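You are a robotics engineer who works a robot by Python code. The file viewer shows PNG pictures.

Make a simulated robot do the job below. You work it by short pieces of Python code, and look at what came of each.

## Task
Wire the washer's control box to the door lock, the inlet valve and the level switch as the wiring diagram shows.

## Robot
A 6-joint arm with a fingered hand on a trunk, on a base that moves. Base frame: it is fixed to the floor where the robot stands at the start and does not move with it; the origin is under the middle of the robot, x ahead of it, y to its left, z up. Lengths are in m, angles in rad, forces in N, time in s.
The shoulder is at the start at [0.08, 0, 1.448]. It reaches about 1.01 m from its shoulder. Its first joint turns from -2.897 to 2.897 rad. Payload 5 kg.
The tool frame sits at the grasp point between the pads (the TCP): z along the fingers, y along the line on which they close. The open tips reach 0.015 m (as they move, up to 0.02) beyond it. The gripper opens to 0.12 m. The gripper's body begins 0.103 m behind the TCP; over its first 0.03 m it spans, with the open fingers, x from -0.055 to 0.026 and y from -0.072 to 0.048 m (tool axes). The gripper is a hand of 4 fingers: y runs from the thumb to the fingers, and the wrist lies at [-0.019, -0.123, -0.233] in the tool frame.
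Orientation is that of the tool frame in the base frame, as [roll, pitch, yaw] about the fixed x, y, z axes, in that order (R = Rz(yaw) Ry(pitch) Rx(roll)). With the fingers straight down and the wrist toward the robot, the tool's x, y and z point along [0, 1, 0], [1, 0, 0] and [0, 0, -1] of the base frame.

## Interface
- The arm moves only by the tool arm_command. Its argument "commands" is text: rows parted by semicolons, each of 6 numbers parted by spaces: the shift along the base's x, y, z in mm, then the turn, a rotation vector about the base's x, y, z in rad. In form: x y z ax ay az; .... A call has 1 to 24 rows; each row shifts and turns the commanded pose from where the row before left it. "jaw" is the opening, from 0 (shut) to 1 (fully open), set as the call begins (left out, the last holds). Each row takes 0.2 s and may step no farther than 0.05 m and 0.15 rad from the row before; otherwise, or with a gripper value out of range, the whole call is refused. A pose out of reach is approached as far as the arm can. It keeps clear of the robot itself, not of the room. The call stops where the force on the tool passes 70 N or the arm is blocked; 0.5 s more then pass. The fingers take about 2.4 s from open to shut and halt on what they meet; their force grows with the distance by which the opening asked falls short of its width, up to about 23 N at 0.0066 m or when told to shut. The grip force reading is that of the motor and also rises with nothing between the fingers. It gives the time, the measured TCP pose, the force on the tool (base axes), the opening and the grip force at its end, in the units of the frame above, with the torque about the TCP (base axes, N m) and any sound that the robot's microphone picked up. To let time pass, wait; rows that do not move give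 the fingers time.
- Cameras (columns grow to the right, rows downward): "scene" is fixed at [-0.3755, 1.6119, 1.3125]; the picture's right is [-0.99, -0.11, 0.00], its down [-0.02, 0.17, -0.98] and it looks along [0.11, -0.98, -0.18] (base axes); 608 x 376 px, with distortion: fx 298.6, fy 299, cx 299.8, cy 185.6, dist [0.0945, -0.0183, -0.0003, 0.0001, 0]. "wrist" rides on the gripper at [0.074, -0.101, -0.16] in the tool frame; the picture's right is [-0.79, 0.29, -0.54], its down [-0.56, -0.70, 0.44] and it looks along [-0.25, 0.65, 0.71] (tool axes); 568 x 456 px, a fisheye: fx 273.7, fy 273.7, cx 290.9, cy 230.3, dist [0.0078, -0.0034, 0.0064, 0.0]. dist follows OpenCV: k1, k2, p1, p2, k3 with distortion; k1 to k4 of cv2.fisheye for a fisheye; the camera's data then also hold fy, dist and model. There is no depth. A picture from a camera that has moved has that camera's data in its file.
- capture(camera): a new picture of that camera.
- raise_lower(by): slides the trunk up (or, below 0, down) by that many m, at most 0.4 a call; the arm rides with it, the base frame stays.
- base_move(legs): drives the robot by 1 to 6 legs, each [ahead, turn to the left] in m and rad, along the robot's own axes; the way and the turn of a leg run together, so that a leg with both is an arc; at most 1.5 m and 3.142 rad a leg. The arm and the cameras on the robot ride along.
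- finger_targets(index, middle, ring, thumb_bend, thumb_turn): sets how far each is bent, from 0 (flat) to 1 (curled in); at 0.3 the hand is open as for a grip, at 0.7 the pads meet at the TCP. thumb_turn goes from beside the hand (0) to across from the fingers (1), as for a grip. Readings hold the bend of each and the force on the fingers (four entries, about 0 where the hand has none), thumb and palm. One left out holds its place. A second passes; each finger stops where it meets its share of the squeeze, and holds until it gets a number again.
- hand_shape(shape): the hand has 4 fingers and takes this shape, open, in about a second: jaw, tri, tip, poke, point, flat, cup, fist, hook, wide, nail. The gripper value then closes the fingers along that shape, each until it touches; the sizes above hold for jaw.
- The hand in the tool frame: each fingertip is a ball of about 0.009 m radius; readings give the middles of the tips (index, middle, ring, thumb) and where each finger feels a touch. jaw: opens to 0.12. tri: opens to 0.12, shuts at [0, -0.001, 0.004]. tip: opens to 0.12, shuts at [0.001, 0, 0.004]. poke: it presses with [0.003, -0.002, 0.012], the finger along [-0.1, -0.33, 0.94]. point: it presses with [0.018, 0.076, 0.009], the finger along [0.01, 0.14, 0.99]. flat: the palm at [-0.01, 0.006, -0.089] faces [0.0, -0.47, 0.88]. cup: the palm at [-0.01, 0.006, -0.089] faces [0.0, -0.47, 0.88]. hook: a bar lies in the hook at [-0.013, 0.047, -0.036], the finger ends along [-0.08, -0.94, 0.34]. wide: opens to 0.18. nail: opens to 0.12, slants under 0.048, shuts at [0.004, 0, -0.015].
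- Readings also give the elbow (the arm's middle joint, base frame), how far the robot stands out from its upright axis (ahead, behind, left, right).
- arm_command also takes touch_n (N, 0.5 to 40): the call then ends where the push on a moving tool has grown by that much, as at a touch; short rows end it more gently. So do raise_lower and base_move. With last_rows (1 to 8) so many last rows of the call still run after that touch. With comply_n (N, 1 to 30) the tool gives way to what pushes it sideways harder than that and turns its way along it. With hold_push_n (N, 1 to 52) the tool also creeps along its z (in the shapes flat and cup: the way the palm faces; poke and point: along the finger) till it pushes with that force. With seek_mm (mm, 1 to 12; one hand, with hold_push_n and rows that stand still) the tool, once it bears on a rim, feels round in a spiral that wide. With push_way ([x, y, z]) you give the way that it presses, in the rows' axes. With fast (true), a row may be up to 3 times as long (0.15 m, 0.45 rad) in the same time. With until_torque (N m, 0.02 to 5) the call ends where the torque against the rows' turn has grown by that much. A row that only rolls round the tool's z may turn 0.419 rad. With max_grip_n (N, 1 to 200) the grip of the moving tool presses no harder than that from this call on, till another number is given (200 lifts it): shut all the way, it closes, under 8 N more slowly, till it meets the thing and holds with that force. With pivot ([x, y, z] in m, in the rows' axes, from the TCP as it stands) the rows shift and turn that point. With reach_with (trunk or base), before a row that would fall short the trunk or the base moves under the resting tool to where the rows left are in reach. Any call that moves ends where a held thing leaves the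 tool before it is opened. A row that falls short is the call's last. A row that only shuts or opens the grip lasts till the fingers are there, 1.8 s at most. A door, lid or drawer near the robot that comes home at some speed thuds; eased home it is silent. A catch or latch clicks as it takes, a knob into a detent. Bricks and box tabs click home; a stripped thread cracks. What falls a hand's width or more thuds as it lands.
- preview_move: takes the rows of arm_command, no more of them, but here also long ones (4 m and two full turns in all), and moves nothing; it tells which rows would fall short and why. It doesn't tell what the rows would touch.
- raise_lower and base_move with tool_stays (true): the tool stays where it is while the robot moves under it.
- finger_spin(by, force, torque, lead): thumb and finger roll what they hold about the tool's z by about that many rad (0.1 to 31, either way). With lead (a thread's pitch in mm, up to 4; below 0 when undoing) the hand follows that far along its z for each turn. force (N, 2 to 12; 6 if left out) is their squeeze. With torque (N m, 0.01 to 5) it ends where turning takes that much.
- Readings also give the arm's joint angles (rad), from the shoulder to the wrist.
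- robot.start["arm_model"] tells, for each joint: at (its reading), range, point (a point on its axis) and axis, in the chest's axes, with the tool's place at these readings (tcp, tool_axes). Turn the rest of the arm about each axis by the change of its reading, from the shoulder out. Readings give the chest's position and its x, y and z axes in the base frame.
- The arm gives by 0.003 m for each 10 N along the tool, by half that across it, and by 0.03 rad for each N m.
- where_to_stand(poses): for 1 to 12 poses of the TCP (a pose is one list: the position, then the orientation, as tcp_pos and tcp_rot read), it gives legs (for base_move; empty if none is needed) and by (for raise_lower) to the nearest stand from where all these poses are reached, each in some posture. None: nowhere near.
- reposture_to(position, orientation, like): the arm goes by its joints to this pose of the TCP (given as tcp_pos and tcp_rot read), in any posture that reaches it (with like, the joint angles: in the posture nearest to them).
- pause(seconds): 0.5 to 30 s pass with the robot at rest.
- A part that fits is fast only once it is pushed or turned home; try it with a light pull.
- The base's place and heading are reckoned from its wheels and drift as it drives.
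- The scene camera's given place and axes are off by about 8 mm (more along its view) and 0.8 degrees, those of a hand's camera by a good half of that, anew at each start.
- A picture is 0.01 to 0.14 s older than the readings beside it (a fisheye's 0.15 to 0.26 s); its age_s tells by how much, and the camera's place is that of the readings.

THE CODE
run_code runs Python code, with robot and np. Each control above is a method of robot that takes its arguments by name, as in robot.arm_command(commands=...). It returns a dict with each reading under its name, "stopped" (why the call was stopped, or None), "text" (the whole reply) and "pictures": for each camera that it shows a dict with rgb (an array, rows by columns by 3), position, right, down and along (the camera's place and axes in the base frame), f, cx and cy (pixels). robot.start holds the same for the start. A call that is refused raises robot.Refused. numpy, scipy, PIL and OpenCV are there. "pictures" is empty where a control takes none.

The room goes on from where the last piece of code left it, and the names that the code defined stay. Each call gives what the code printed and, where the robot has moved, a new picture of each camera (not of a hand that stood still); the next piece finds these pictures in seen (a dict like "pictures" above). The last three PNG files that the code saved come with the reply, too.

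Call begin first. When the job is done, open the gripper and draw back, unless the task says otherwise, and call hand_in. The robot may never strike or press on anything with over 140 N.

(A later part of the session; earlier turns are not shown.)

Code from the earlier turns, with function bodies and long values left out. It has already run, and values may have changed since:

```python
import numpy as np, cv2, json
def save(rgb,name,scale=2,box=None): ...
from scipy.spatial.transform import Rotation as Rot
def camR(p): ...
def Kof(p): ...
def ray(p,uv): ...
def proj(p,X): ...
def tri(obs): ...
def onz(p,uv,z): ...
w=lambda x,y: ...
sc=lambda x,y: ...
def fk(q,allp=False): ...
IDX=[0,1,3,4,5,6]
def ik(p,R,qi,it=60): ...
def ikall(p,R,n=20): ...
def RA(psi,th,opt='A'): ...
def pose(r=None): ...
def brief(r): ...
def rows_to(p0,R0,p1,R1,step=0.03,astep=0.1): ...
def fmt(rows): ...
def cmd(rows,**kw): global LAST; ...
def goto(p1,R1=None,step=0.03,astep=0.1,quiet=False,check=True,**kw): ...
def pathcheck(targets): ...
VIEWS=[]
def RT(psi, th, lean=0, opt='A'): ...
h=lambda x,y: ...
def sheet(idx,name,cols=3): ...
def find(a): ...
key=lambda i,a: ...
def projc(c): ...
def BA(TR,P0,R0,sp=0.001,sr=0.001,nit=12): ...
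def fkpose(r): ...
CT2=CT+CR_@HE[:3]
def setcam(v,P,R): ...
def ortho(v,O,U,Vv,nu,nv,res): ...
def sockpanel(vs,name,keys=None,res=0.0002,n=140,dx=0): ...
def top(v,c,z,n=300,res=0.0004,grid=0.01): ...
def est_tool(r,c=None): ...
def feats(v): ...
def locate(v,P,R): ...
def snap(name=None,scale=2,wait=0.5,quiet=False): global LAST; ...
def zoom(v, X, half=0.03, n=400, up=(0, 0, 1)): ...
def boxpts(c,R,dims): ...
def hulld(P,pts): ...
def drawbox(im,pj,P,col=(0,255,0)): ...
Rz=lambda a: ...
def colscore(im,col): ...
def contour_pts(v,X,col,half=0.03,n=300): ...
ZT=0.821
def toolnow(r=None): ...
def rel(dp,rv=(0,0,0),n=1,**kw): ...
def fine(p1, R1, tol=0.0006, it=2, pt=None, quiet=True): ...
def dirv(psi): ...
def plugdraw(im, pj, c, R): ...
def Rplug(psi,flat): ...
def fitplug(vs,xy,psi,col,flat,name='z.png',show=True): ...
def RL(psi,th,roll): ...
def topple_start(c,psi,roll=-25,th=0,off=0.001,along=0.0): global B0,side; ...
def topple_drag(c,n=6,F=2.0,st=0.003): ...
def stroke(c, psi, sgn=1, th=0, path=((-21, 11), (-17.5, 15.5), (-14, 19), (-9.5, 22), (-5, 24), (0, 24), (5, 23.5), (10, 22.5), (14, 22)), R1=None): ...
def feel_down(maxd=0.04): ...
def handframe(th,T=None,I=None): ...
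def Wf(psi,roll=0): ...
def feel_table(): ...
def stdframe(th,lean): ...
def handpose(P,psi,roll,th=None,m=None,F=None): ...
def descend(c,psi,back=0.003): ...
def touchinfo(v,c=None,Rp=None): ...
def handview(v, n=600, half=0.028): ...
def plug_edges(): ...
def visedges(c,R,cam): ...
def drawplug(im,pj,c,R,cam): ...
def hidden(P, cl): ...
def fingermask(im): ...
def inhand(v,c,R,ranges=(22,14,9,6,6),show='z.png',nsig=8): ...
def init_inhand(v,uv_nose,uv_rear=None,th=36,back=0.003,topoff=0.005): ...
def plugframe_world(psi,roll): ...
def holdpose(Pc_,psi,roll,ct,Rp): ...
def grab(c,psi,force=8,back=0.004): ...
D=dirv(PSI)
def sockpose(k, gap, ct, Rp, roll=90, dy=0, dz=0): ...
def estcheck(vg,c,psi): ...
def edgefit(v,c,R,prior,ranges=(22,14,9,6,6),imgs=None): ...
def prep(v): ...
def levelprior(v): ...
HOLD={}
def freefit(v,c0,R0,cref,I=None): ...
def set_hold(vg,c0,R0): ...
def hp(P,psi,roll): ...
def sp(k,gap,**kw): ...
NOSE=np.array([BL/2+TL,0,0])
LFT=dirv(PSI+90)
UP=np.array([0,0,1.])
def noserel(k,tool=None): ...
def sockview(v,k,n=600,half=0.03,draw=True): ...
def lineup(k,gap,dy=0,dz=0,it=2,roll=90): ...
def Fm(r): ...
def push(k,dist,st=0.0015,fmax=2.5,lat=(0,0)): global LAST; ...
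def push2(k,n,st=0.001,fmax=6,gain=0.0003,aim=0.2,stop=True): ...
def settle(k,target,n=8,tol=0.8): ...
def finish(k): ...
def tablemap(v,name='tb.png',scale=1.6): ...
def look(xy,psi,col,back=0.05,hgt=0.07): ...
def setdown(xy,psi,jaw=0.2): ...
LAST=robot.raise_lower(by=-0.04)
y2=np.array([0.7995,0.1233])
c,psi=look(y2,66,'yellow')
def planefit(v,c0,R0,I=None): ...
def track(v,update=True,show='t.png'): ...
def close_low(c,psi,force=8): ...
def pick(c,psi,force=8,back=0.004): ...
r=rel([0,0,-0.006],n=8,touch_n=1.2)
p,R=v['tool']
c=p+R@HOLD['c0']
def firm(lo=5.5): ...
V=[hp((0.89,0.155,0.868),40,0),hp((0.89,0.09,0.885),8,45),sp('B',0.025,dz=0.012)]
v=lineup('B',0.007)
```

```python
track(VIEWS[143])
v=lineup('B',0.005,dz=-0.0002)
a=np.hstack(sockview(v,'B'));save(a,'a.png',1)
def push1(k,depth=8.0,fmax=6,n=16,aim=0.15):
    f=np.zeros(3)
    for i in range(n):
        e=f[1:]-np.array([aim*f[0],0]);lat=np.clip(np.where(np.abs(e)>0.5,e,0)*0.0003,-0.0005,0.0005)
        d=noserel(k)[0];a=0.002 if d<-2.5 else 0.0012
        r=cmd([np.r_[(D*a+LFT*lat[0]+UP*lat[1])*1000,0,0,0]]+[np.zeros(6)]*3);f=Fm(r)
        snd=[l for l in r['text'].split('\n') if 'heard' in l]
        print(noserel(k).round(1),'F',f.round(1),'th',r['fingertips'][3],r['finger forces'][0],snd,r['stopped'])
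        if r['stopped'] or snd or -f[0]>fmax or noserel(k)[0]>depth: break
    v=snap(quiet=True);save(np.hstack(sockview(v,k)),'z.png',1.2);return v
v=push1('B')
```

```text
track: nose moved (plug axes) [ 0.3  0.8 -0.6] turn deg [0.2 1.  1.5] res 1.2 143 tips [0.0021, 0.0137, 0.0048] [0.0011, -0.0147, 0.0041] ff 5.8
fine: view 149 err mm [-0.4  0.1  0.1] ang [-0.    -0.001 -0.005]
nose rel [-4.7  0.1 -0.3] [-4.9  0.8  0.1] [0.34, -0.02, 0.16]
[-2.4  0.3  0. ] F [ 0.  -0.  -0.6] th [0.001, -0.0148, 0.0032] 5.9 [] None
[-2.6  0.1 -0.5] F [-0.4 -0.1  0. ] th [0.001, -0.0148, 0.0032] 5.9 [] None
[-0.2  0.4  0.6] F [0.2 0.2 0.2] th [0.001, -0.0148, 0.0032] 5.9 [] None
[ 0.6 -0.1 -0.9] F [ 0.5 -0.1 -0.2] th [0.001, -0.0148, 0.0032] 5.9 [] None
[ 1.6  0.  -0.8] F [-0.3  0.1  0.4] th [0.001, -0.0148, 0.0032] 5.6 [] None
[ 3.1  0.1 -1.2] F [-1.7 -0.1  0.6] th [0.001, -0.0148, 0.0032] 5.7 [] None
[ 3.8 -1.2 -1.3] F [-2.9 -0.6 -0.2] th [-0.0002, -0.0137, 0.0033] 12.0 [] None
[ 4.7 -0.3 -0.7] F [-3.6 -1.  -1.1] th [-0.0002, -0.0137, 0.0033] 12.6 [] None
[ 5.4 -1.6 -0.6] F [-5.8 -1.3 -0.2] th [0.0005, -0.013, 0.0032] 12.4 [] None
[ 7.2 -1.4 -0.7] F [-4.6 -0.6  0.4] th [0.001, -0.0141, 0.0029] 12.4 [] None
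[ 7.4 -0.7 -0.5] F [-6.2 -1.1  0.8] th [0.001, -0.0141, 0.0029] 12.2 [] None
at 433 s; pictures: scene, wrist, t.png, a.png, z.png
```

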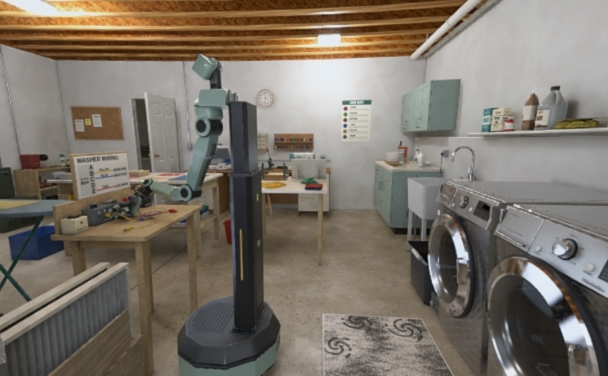

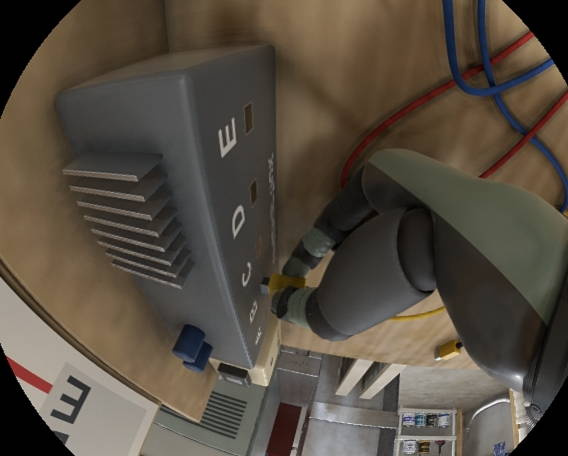

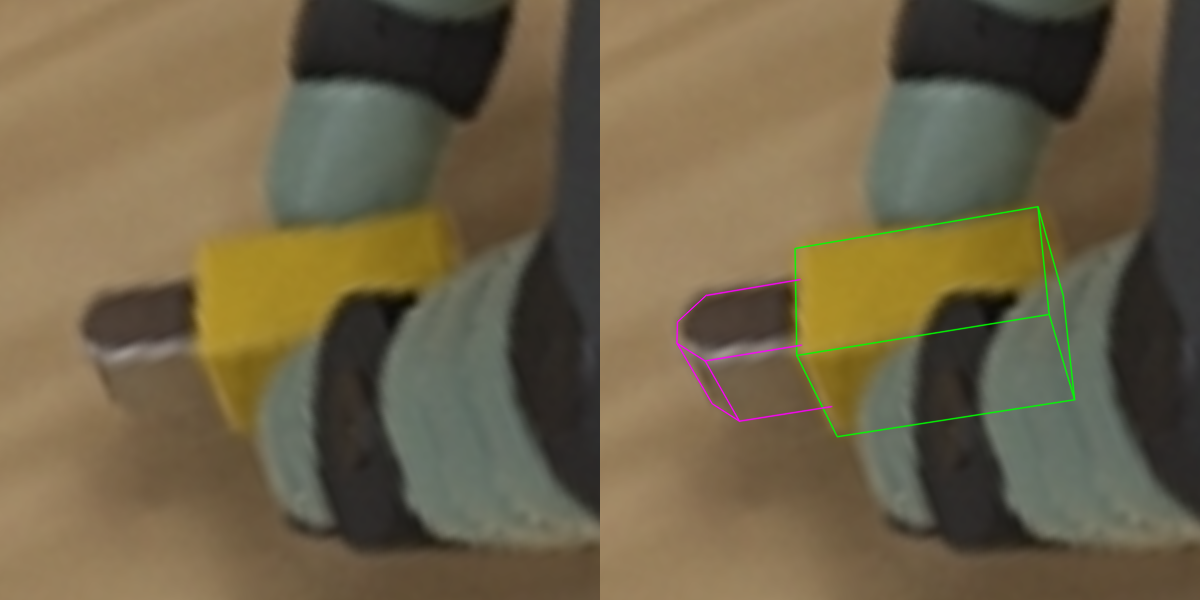

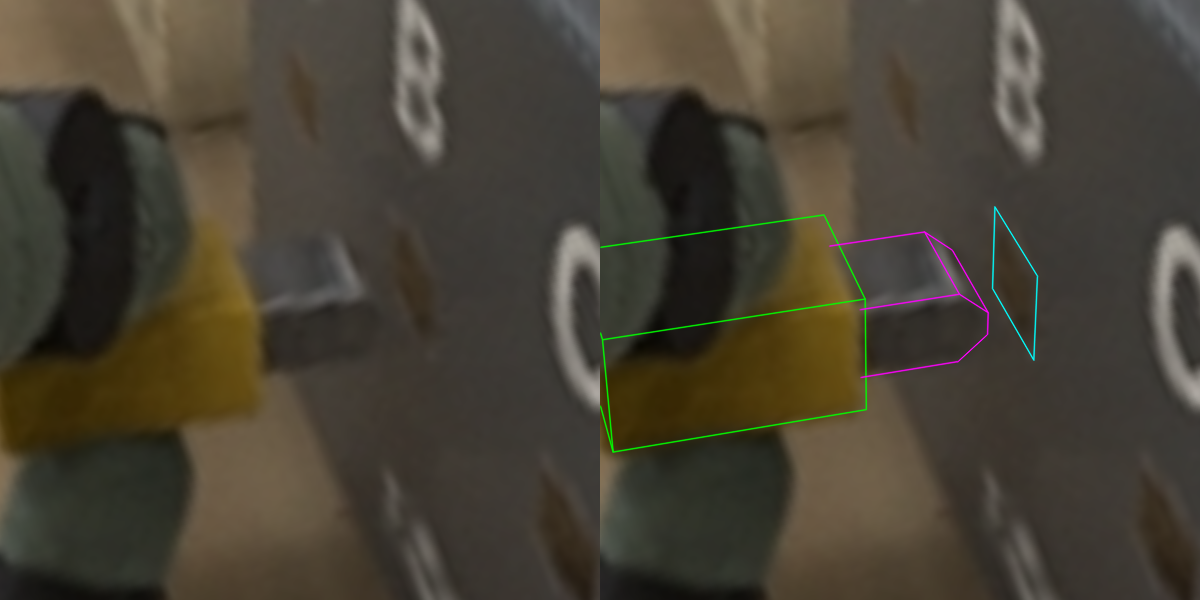

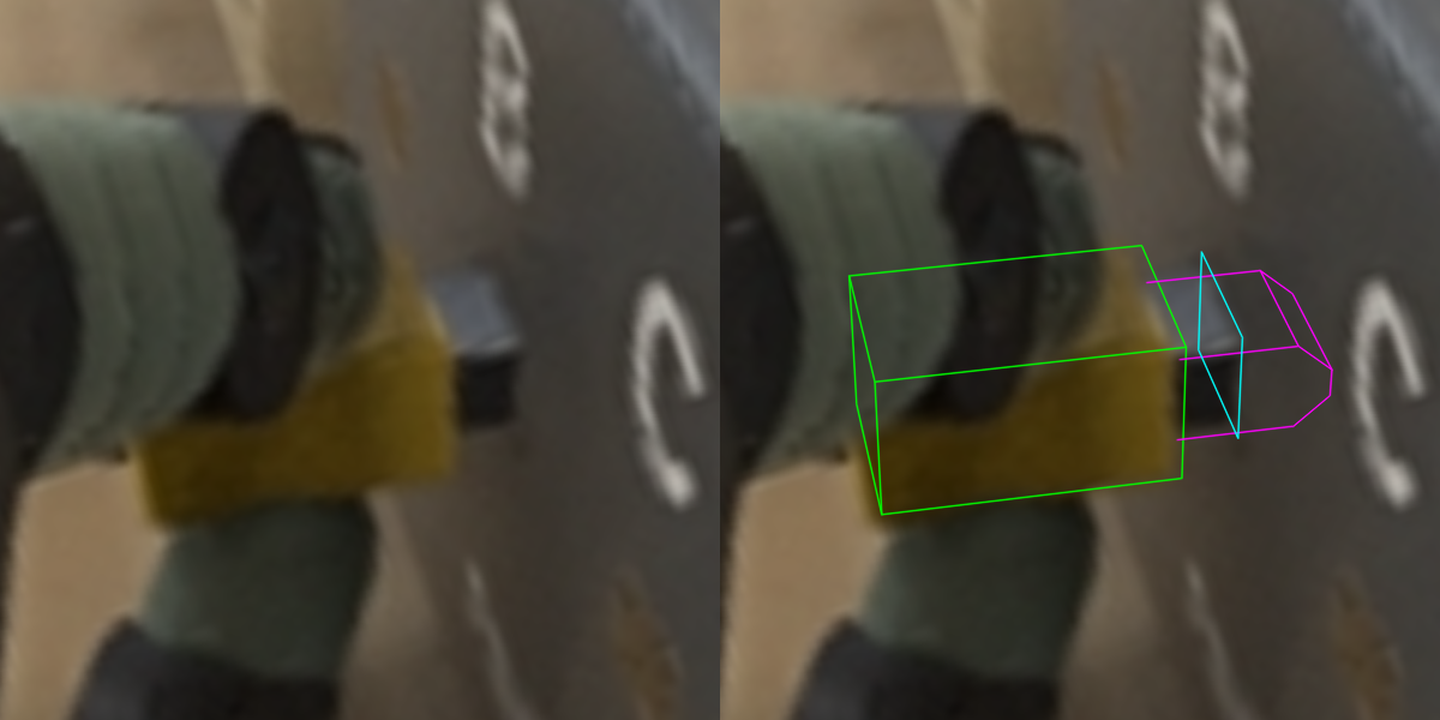

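```python
def home(k,fmax=19,n=14):
    r=cmd([np.zeros(6)]*3,jaw=0.0,max_grip_n=17);f=Fm(r);print(f.round(1),r['finger forces'])
    ok=False
    for i in range(n):
        e=f[1:]-np.array([0.18*f[0],0]);lat=np.clip(np.where(np.abs(e)>0.4,e,0)*0.0003,-0.0006,0.0006)
        r=cmd([np.r_[(D*0.0013+LFT*lat[0]+UP*lat[1])*1000,0,0,0]]+[np.zeros(6)]*2);f=Fm(r)
        snd=[l for l in r['text'].split('\n') if 'heard' in l]
        print(noserel(k).round(1),'F',f.round(1),'th',r['fingertips'][3],r['finger forces'][0],snd,r['stopped'])
        if snd: ok=True
        if r['stopped'] or snd or -f[0]>fmax or abs(r['fingertips'][3][0]-r['fingertips'][0][0])>0.012 or r['finger forces'][0]<3: break
    v=snap(quiet=True);save(np.hstack(sockview(v,k)),'a.png',1);return ok
ok=home('B')
if ok: v=finish('B')
```

```text
[-5.7 -1.1  0.9] [15.3, 0.0, 0.0, 0.1, 16.2, 0.0]
[ 8.8 -1.   0.3] F [-5.8 -0.8 -0.5] th [0.001, -0.0141, 0.0029] 15.8 [] None
[ 9.2 -1.4 -0.5] F [-7.5 -0.9 -0.2] th [0.001, -0.0141, 0.0029] 15.7 [] None
[ 9.4 -0.6 -0.3] F [-8.6 -1.6 -0.4] th [0.0017, -0.0134, 0.0038] 16.2 [] None
[10.5 -0.5 -0.8] F [-10.   -1.5   0.8] th [0.0017, -0.0134, 0.0038] 16.1 [] None
[10.9 -0.9 -0.8] F [-12.3  -2.    0. ] th [-0.0005, -0.0126, 0.0032] 16.2 [] None
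[11.3 -0.7 -0.5] F [-13.1  -2.1   0.6] th [0.0012, -0.0137, 0.0036] 15.8 [] None
[14.8 -0.5 -0.5] F [-12.3  -1.5   0.9] th [0.0007, -0.0142, 0.0024] 14.9 ['heard: snap'] None
   [14.5 -0.5 -0.4] F [-8.3 -0.5 -0.3] [] None
   [13.8 -1.4  0.2] F [-4.8 -0.6  0.1] [] None
   [13.7 -1.5 -0.2] F [-1.   0.1 -0.1] [] None
   [13.6 -1.5 -0.2] F [-0.4  0.   0.2] [] None
   [12.4 -1.5 -0. ] F [2.1 0.4 0. ] [] None
   [12.2 -1.  -0.3] F [3.4 0.5 0.2] [] None
   [12.4 -0.6 -0.5] F [-0.3 -0.5  0.5] [] None
open 0.0208 [0.0, 0.1, 0.1, 0.1, 0.0, 0.1] [-0.1  0.3 -0.2]
None [0.0, 0.0, 0.0, 0.1, 0.0, 0.0] [-0.1  0.   0.6]
view 154 tool [ 0.9303 -0.0236  0.8726] (9, 0.57, array([ 0.2, -0.3,  0.2,  0.3,  0.1, -0.5]))
at 453 s; pictures: scene, wrist, a.png, z.png, w.png
```

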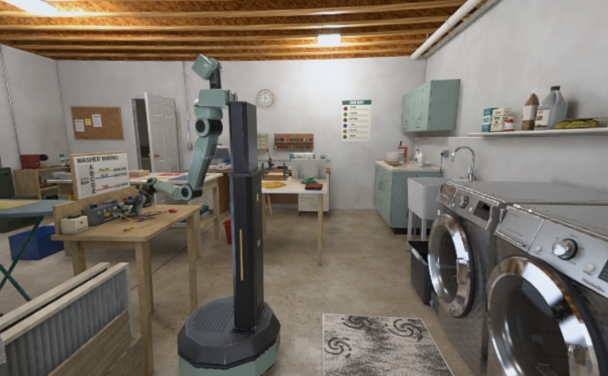

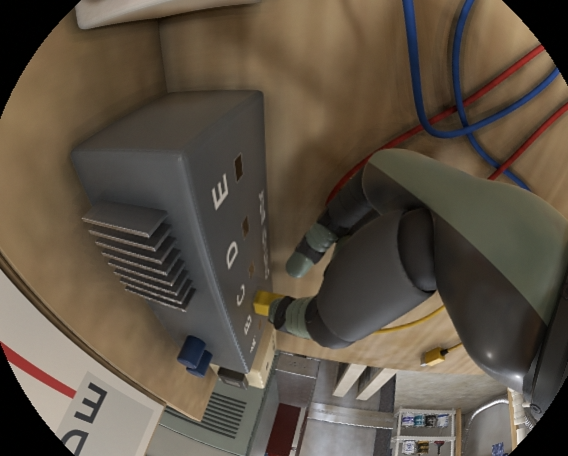

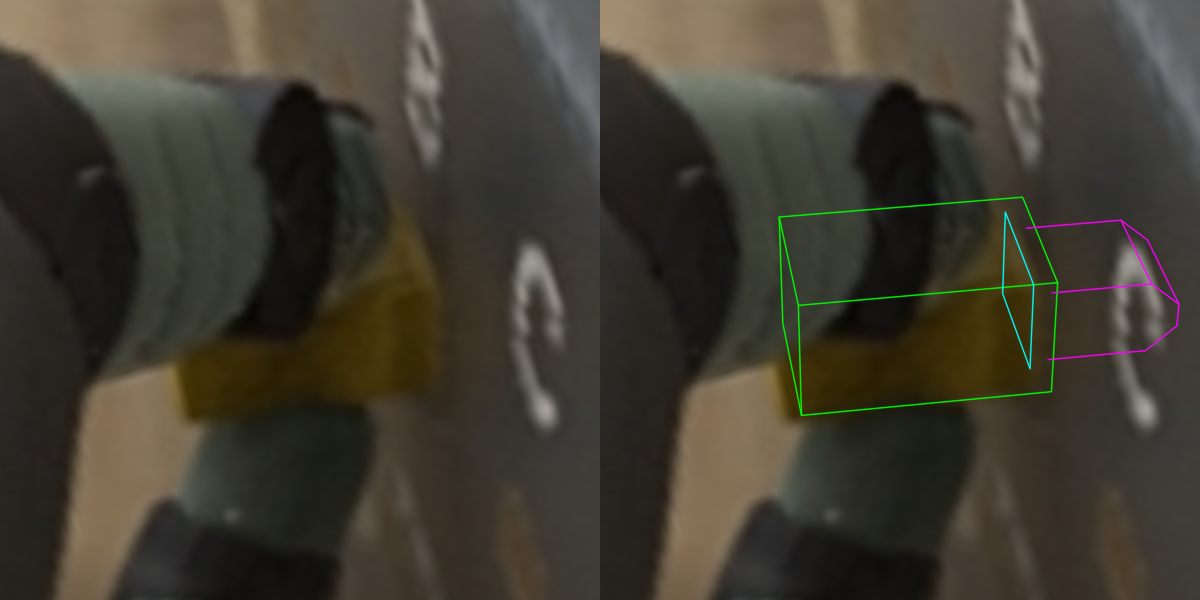

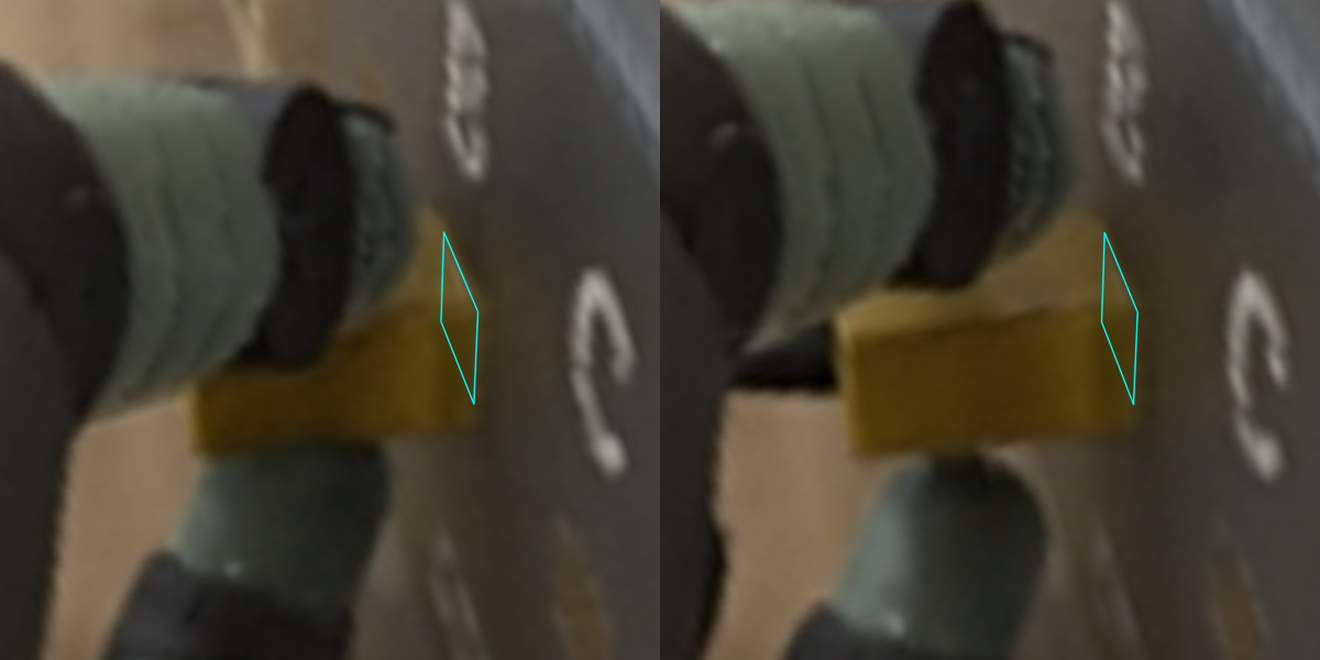

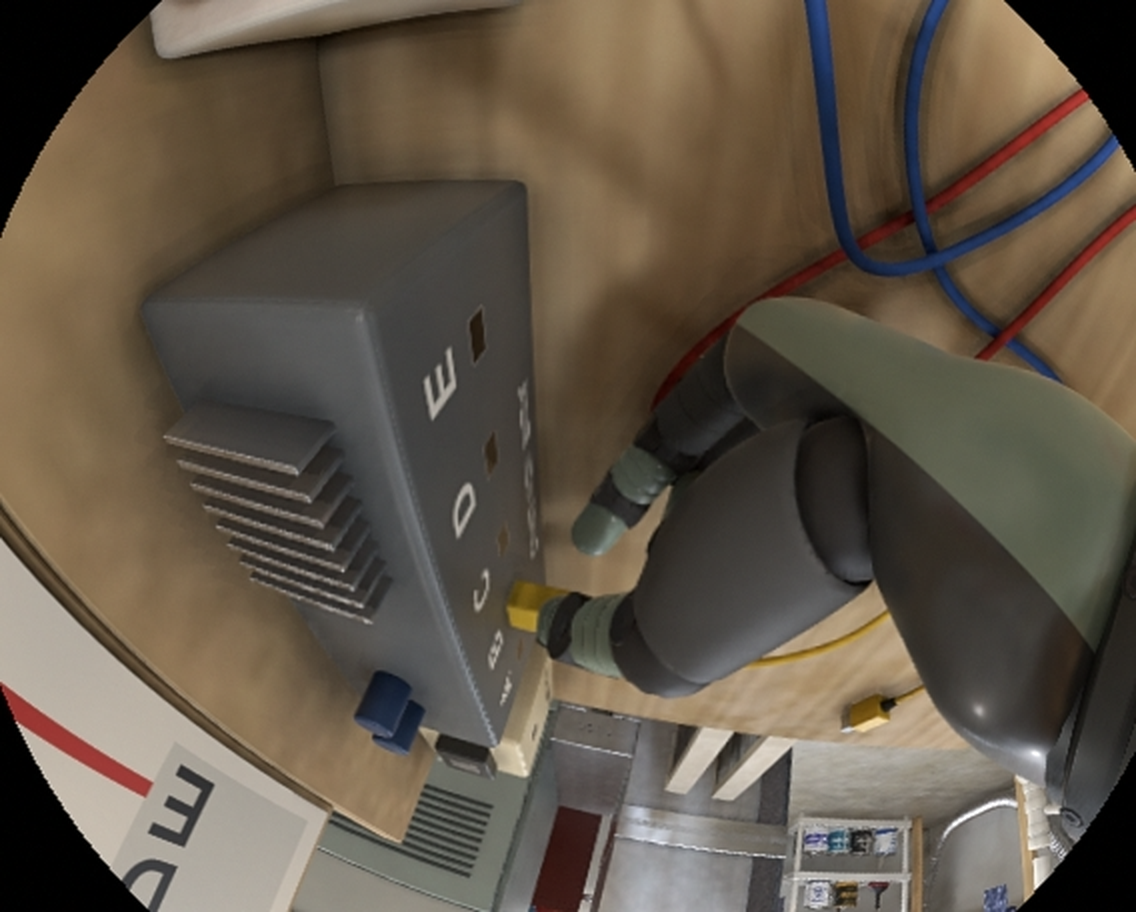

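```python
r=rel(-LFT*0.01-D*0.035+UP*0.055,n=8,touch_n=4);print(r['stopped'])
V=[((0.87,-0.04,0.94),RL(35,35,35)),((0.84,-0.06,0.97),RA(72,8))];pathcheck(V)
for p_,R_ in V: goto(p_,R_,quiet=True)
v=snap();tablemap(v)
y1=np.array([0.7356,0.1414])
C_=list(LAST['chest position'])
for dz in (0,-0.05,-0.1):
    print(dz,[np.round(q,2)[IDX].tolist() for P in (handpose(np.r_[y1,ZT+0.012],73,0),handpose(np.r_[y1,ZT+0.05],73,0)) for q in ikall(P[0]-C_-[0,0,dz],P[1],8) if q[5]<0])
```

```text
None
  to [ 0.87 -0.04  0.94] q [ 0.29  0.26  1.93  0.3  -1.78  1.16] worst 0.0 min|q5| 1.73 elbow [ 0.46 -0.04  0.99]
  to [ 0.84 -0.06  0.97] q [ 0.18  0.21  2.15  0.03 -1.7   0.19] worst 0.0 min|q5| 1.7 elbow [ 0.44 -0.02  0.98]
view 155 tool [ 0.8409 -0.0617  0.9702] (237, 0.25, array([-0.1,  0.2, -0.4,  0.2,  0.1,  0.3]))
0 [[-0.14, -0.35, 2.11, 0.2, -0.85, 0.58], [-0.14, -0.34, 2.21, 0.18, -0.97, 0.6]]
-0.05 [[-0.14, -0.33, 2.24, 0.18, -1.0, 0.61], [-0.14, -0.3, 2.34, 0.17, -1.13, 0.64]]
-0.1 [[-0.14, -0.29, 2.36, 0.16, -1.17, 0.64], [-0.14, -0.24, 2.45, 0.16, -1.3, 0.67]]
at 462 s; pictures: scene, wrist, tb.png
```

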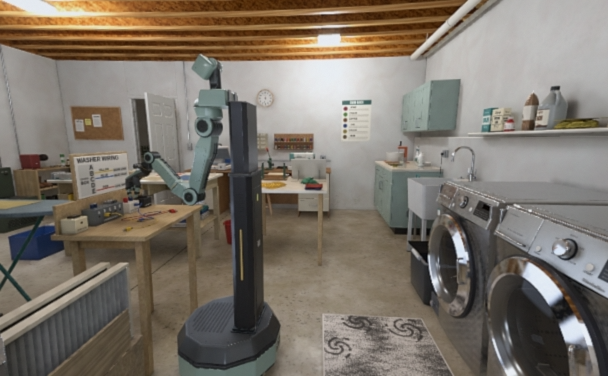

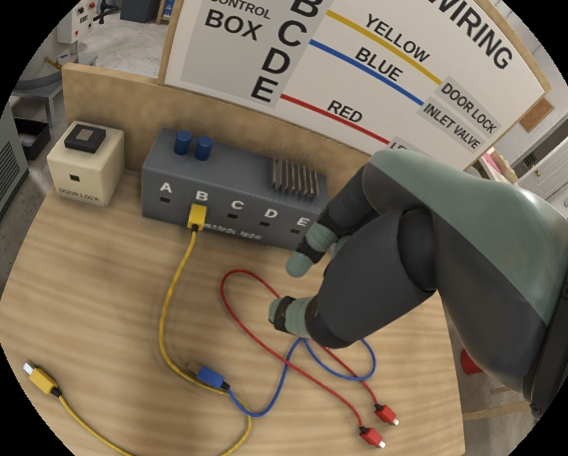

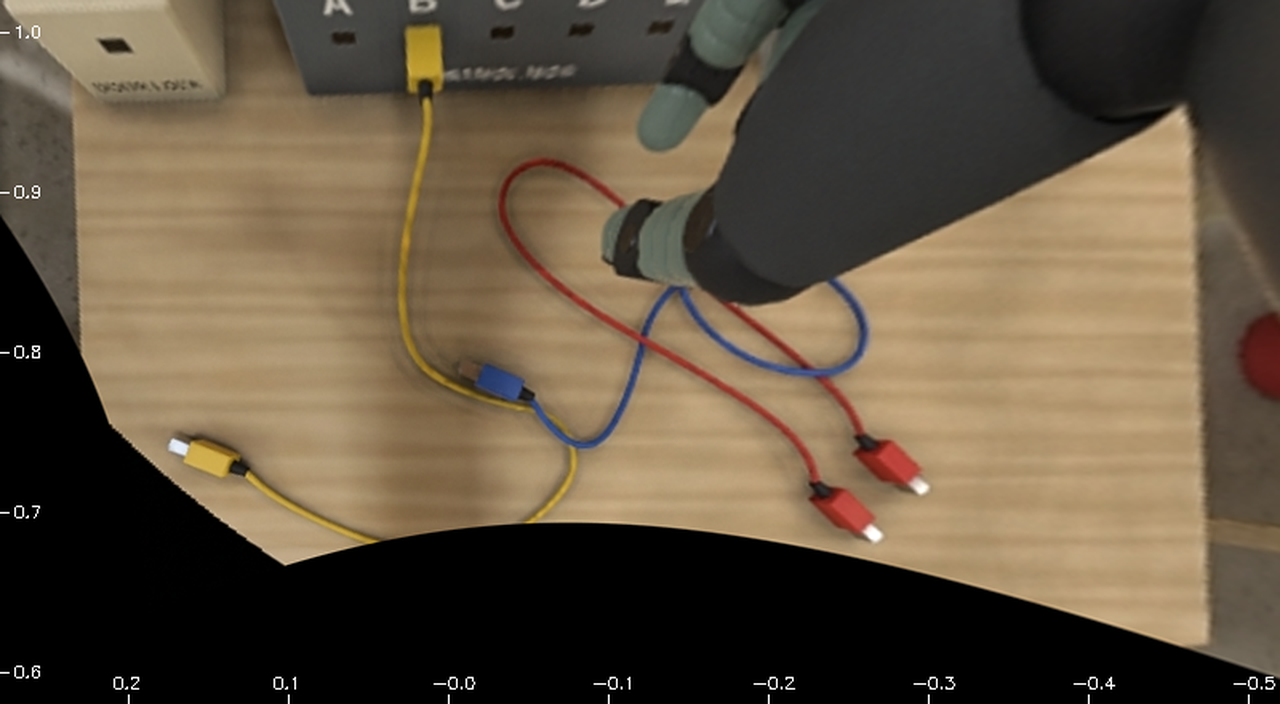

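```python
m0,F0=stdframe(8,1)
pathcheck([handpose(np.r_[y1,ZT+0.07]-dirv(73)*0.04,73,0),handpose(np.r_[y1,ZT+0.012],73,0),handpose((0.86,0.17,0.85),40,0),handpose((0.86,0.17,0.833),40,0)])
cmd([np.zeros(6)],jaw=0.2)
c,psi=look(y1,73,'yellow',back=0.04)
pick(c,psi,back=0.002)
```

```text
to [0.7235 0.1021 0.8951] q [-0.34 -0.16  2.32 -0.28 -1.53  0.6 ] worst 0.0 min|q5| 1.53 elbow [ 0.3  -0.01  0.97]
  to [0.7352 0.1404 0.8371] q [-0.44 -0.16  2.13 -0.35 -1.39  0.75] worst 0.0 min|q5| 1.39 elbow [ 0.3  -0.01  0.97]
  to [0.8591 0.1694 0.8541] q [-0.52  0.27  1.68 -0.63 -1.65  1.29] worst 0.0 min|q5| 1.41 elbow [0.45 0.07 0.99]
  to [0.8591 0.1694 0.8371] q [-0.52  0.26  1.64 -0.63 -1.61  1.32] worst 0.0 min|q5| 1.61 elbow [0.45 0.07 0.99]
view 156 tool [0.7235 0.1027 0.8954] (286, 0.15, array([ 0.2,  0.5, -0.2, -0.8, -0.7, -0.1]))
plug yellow upright [ 0.7345  0.1441 68.449 ] res 1.81
fine: view 158 err mm [ 0.4 -0.6  0.2] ang [0.001 0.001 0.   ]
fine: view 160 err mm [-0.9 -0.1  0.1] ang [ 0.001  0.001 -0.   ]
felt 6 [0.0, 0.1, 0.1, 0.0, 0.2, 0.0] [-0.11, 0.24, -0.27] None ball heights idx,thumb [10.8 10.9]
close-up fit [0.7352 0.145  0.829 ] 69.85930423901002 2.087561803843696
pressed 0 [2.8, 0.1, 0.0, 0.0, 2.8, 0.0] [ 0.1  0.3 -0.1]
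gap 0.0153 gf 7.8 ff [5.2, 0.0, 0.1, 0.0, 5.3, 0.0] F [-0.07, 0.2, 0.16] tips [0.002, 0.0138, 0.0043] [0.0004, -0.0155, 0.0027]
   touch 0 [0.0016, 0.007, 0.0042] height 11.3 ball 11.4
   touch 3 [-0.0001, -0.0072, 0.0034] height 11.6 ball 12.2
hold c [ 3.2 -0.1  7.6] d [ 0.989 -0.056  0.138] n [0.053 0.998 0.026] grip at [-3.  -0.2 -3.4] bias [ 4.6  3.6 -1.7] res 1.9 1.7
gap 0.0153 gf 8.0 ff [5.2, 0.0, 0.0, 0.0, 5.3, 0.1] F [0.07, 0.03, -0.51] tips [0.002, 0.0138, 0.0043] [0.0004, -0.0155, 0.0027]
   touch 0 [0.0023, 0.0067, 0.0041] height 36.7 ball 36.6
   touch 3 [0.0001, -0.0071, 0.0031] height 37.1 ball 37.4
track: nose moved (plug axes) [-0.3  0.4 -0.3] turn deg [-0.2  0.4  0.7] res 1.9 178 tips [0.002, 0.0138, 0.0043] [0.0004, -0.0155, 0.0027] ff 5.2
touches in plug frame [array([-1.3,  6.6, -3.3]), array([-3. , -7.2, -3.8])]
at 481 s; pictures: scene, wrist, z.png, i.png, t.png
```

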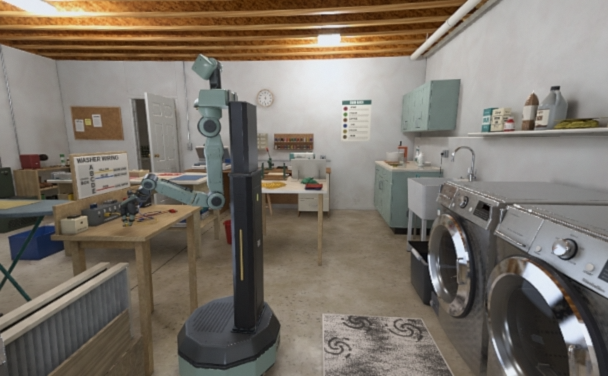

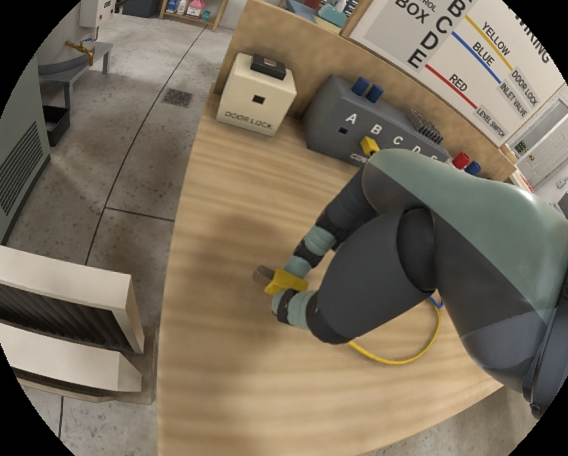

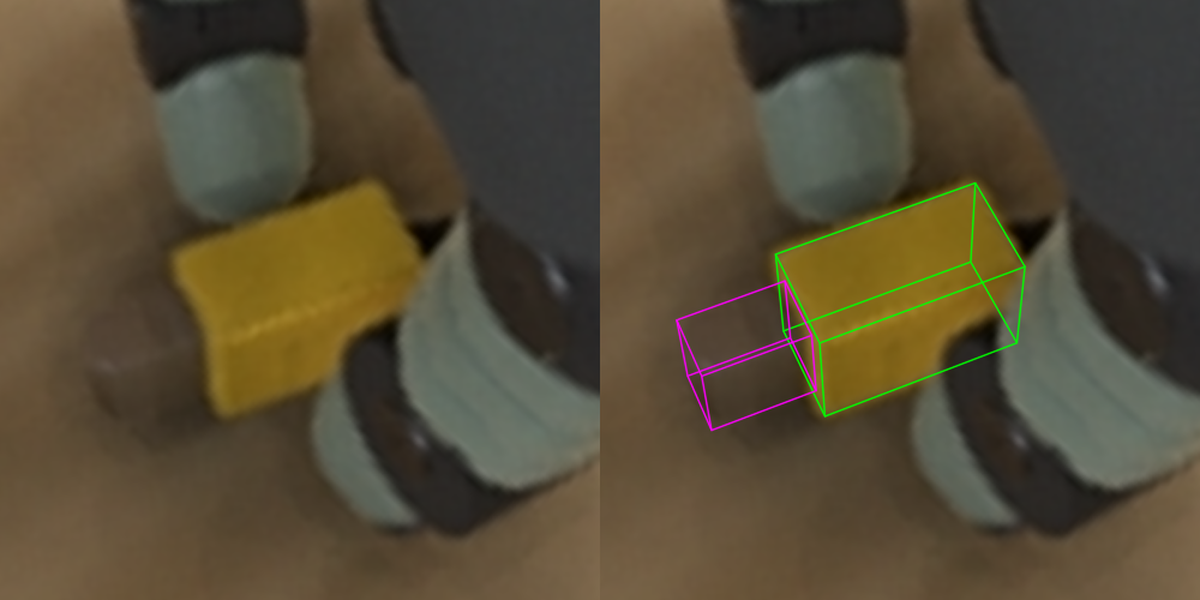

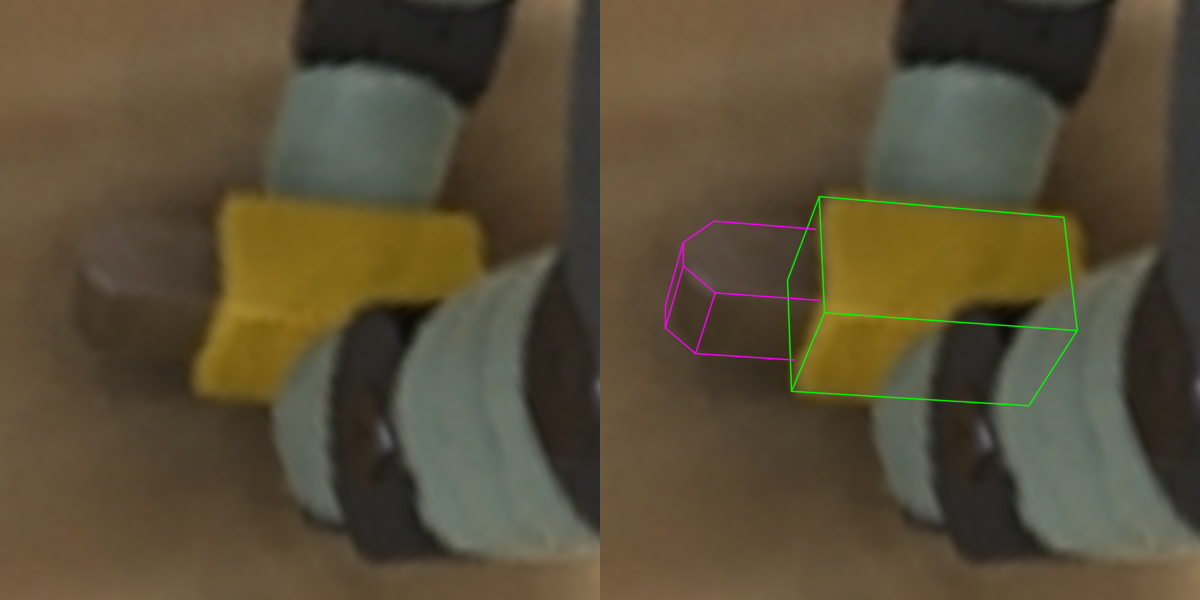

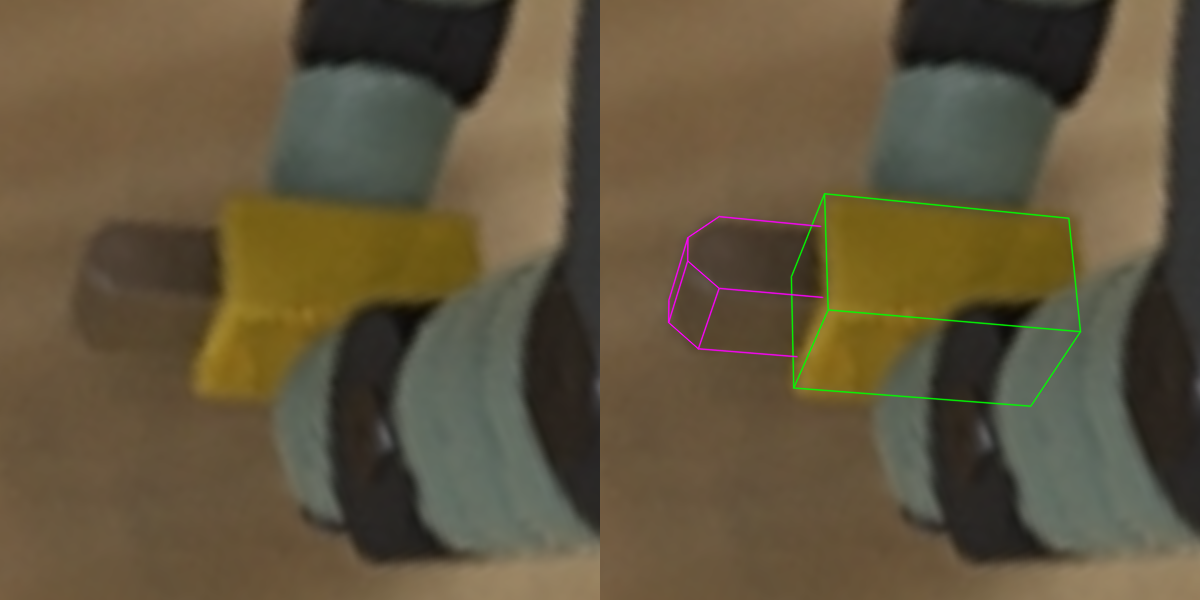

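```python
goto(*hp((0.82,0.185,0.858),45,0),quiet=True,step=0.015)
goto(*hp((0.885,0.18,0.856),25,0),quiet=True,step=0.015)
setdown((0.872,0.172),25)
m0,F0=stdframe(36,4)
y1=np.array([0.872,0.172])
pathcheck([handpose(np.r_[y1,ZT+0.07]-dirv(25)*0.05,25,0),handpose(np.r_[y1,ZT+0.012],25,0)])
c,psi=look(y1,25,'yellow')
save(VIEWS[-1]['rgb'],'w.png',1.5)
```

```text
plug centre over table 8.5 [-0.34, -0.1, 0.56]
  to [0.824  0.1499 0.8941] q [-0.61  0.    1.96 -0.8  -1.47  1.81] worst 0.0 min|q5| 1.47 elbow [0.36 0.02 0.97]
  to [0.8693 0.171  0.8361] q [-0.59  0.09  1.68 -0.82 -1.33  1.93] worst 0.0 min|q5| 1.33 elbow [0.39 0.04 0.97]
view 165 tool [0.8237 0.1513 0.8933] (273, 0.3, array([-0.5, -0.1, -0.1, -0.5,  0.3,  0.2]))
plug yellow upright [ 0.8737  0.1717 30.8983] res 1.5
at 494 s; pictures: scene, wrist, f.png, w.png
```

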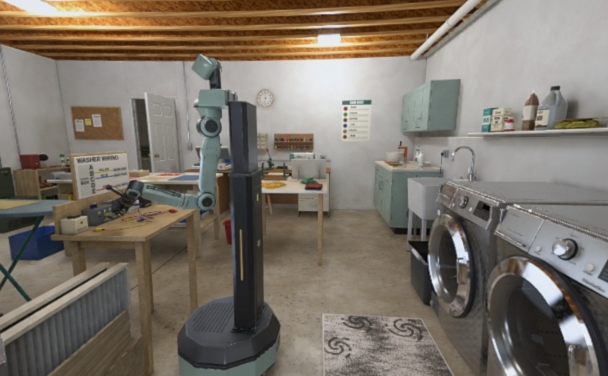

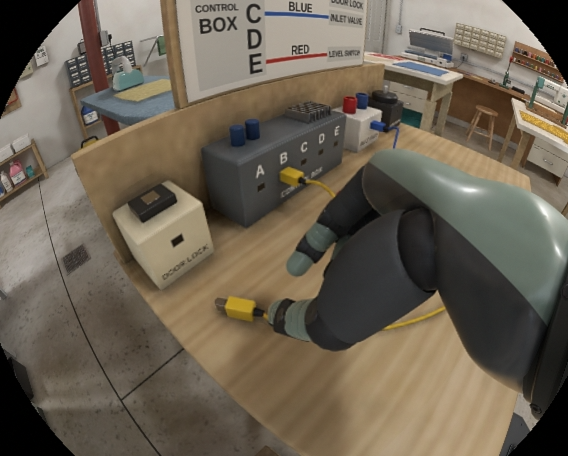

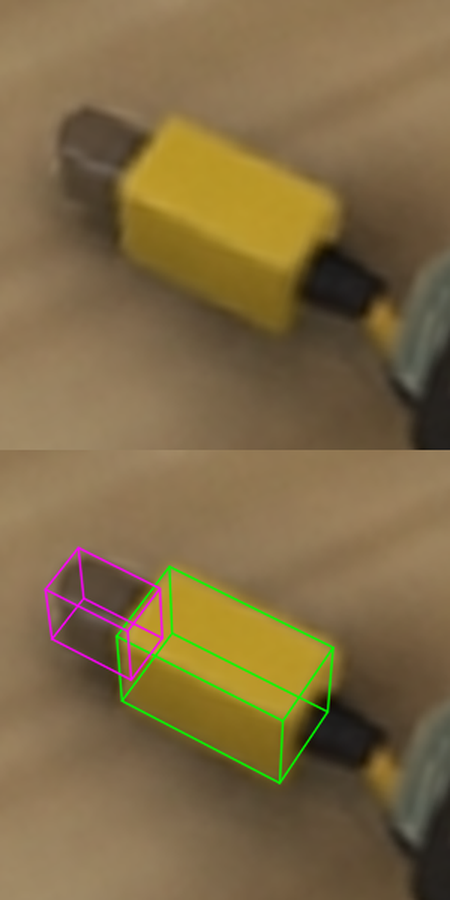

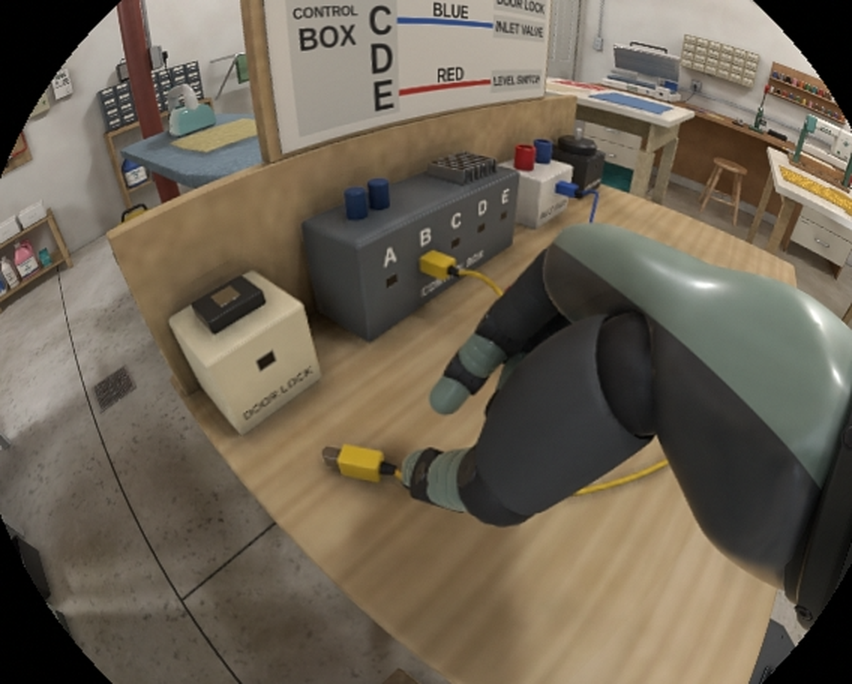

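```python
def close_low(c,psi,force=8):
    cmd([np.zeros(6)],jaw=0.16)
    r=cmd([np.zeros(6)]*2)
    for i in range(8):
        if r['finger forces'][4]-r['finger forces'][0]>0.5 or Fm(r)[2]>1.2: break
        r=cmd([np.r_[0,0,-0.5,0,0,0]]+[np.zeros(6)]*2)
    print('pressed',i,r['finger forces'],Fm(r).round(1))
    if r['finger forces'][4]>1.5: rel([0,0,0.0004])
    cmd([np.zeros(6)]*5,jaw=0.0,max_grip_n=force);v=snap(quiet=True);touchinfo(v)
    if LAST['finger forces'][0]<4:
        rel([0,0,0.0008]);v=snap(quiet=True,wait=1.0);touchinfo(v)
    p,R=v['tool'];set_hold(v,R.T@(c-p),R.T@plugframe_world(psi+2,0))
    rel([0,0,0.025],n=6);v=snap(quiet=True,wait=1.0);track(v)
    tc=LAST['touch'];print('touches in plug frame',[(HOLD['R'].T@(np.array(tc[k])-HOLD['c'])*1000).round(1) for k in (0,3)],LAST['finger forces'])
pick(c,psi)
V=[hp((0.885,0.175,0.885),12,45),sp('lock',0.025,dz=0.012)]
pathcheck(V+[sp('lock',-0.014)])
```

```text
fine: view 167 err mm [ 0.4 -0.5 -2.4] ang [-0.002  0.003  0.001]
fine: view 169 err mm [ 0.5  0.8 -1.1] ang [ 0.008 -0.004  0.   ]
felt 4 [0.0, 0.0, 0.0, 0.1, 1.4, 0.1] [-0.17, -0.02, 1.03] [None, None, None, [-0.0067, -0.024, 0.0142]] ball heights idx,thumb [14.6 12.1]
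close-up fit [0.8733 0.1718 0.829 ] 32.86836169890391 1.6430741902373174
pressed 3 [0.0, 0.1, 0.0, 0.0, 2.0, 0.0] [-0.2  0.1  2. ]
gap 0.0102 gf 4.0 ff [3.2, 0.0, 0.0, 0.0, 4.7, 0.1] F [-0.52, 0.19, 1.25] tips [0.0016, 0.0131, 0.0052] [0.0001, -0.0171, 0.0042]
   touch 0 [0.0011, 0.0062, 0.0041] height 14.6 ball 14.5
   touch 3 [-0.0005, -0.0112, 0.0074] height 9.7 ball 12.2
gap 0.0125 gf 3.4 ff [3.3, 0.0, 0.1, 0.0, 3.2, 0.0] F [0.13, -0.04, 0.04] tips [0.0016, 0.0131, 0.0052] [-0.0001, -0.0157, 0.0026]
   touch 0 [0.0026, 0.0062, 0.0035] height 16.9 ball 15.4
   touch 3 [0.0016, -0.0087, 0.0036] height 15.1 ball 14.4
hold c [ 1.1 -0.9 12.7] d [ 0.813 -0.103  0.573] n [0.041 0.992 0.12 ] grip at [-4.4 -1.4 -8. ] bias [ 4.7 -1.4  2.1] res 1.1 1.2
track: nose moved (plug axes) [ 0.   0.3 -0.2] turn deg [0.1 0.3 0.4] res 1.1 176 tips [0.0016, 0.0131, 0.0052] [-0.0001, -0.0157, 0.0026] ff 3.1
touches in plug frame [array([-4.8,  6.3, -7.8]), array([-4.4, -8.1, -5.6])] [3.1, 0.0, 0.0, 0.0, 3.2, 0.0]
  to [0.8783 0.1671 0.8923] q [-0.29  0.21  1.87 -0.09 -1.68  2.09] worst 0.0 min|q5| 1.33 elbow [0.45 0.03 0.98]
  to [0.8984 0.1669 0.8832] q [ 0.01  0.16  1.69  0.68 -1.4   2.19] worst 0.0 min|q5| 1.4 elbow [ 0.43 -0.    0.98]
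  to [0.9374 0.1682 0.8712] q [ 0.01  0.25  1.52  0.69 -1.35  2.15] worst 0.0 min|q5| 1.35 elbow [ 0.47 -0.    0.99]
at 513 s; pictures: scene, wrist, z.png, i.png, t.png
```

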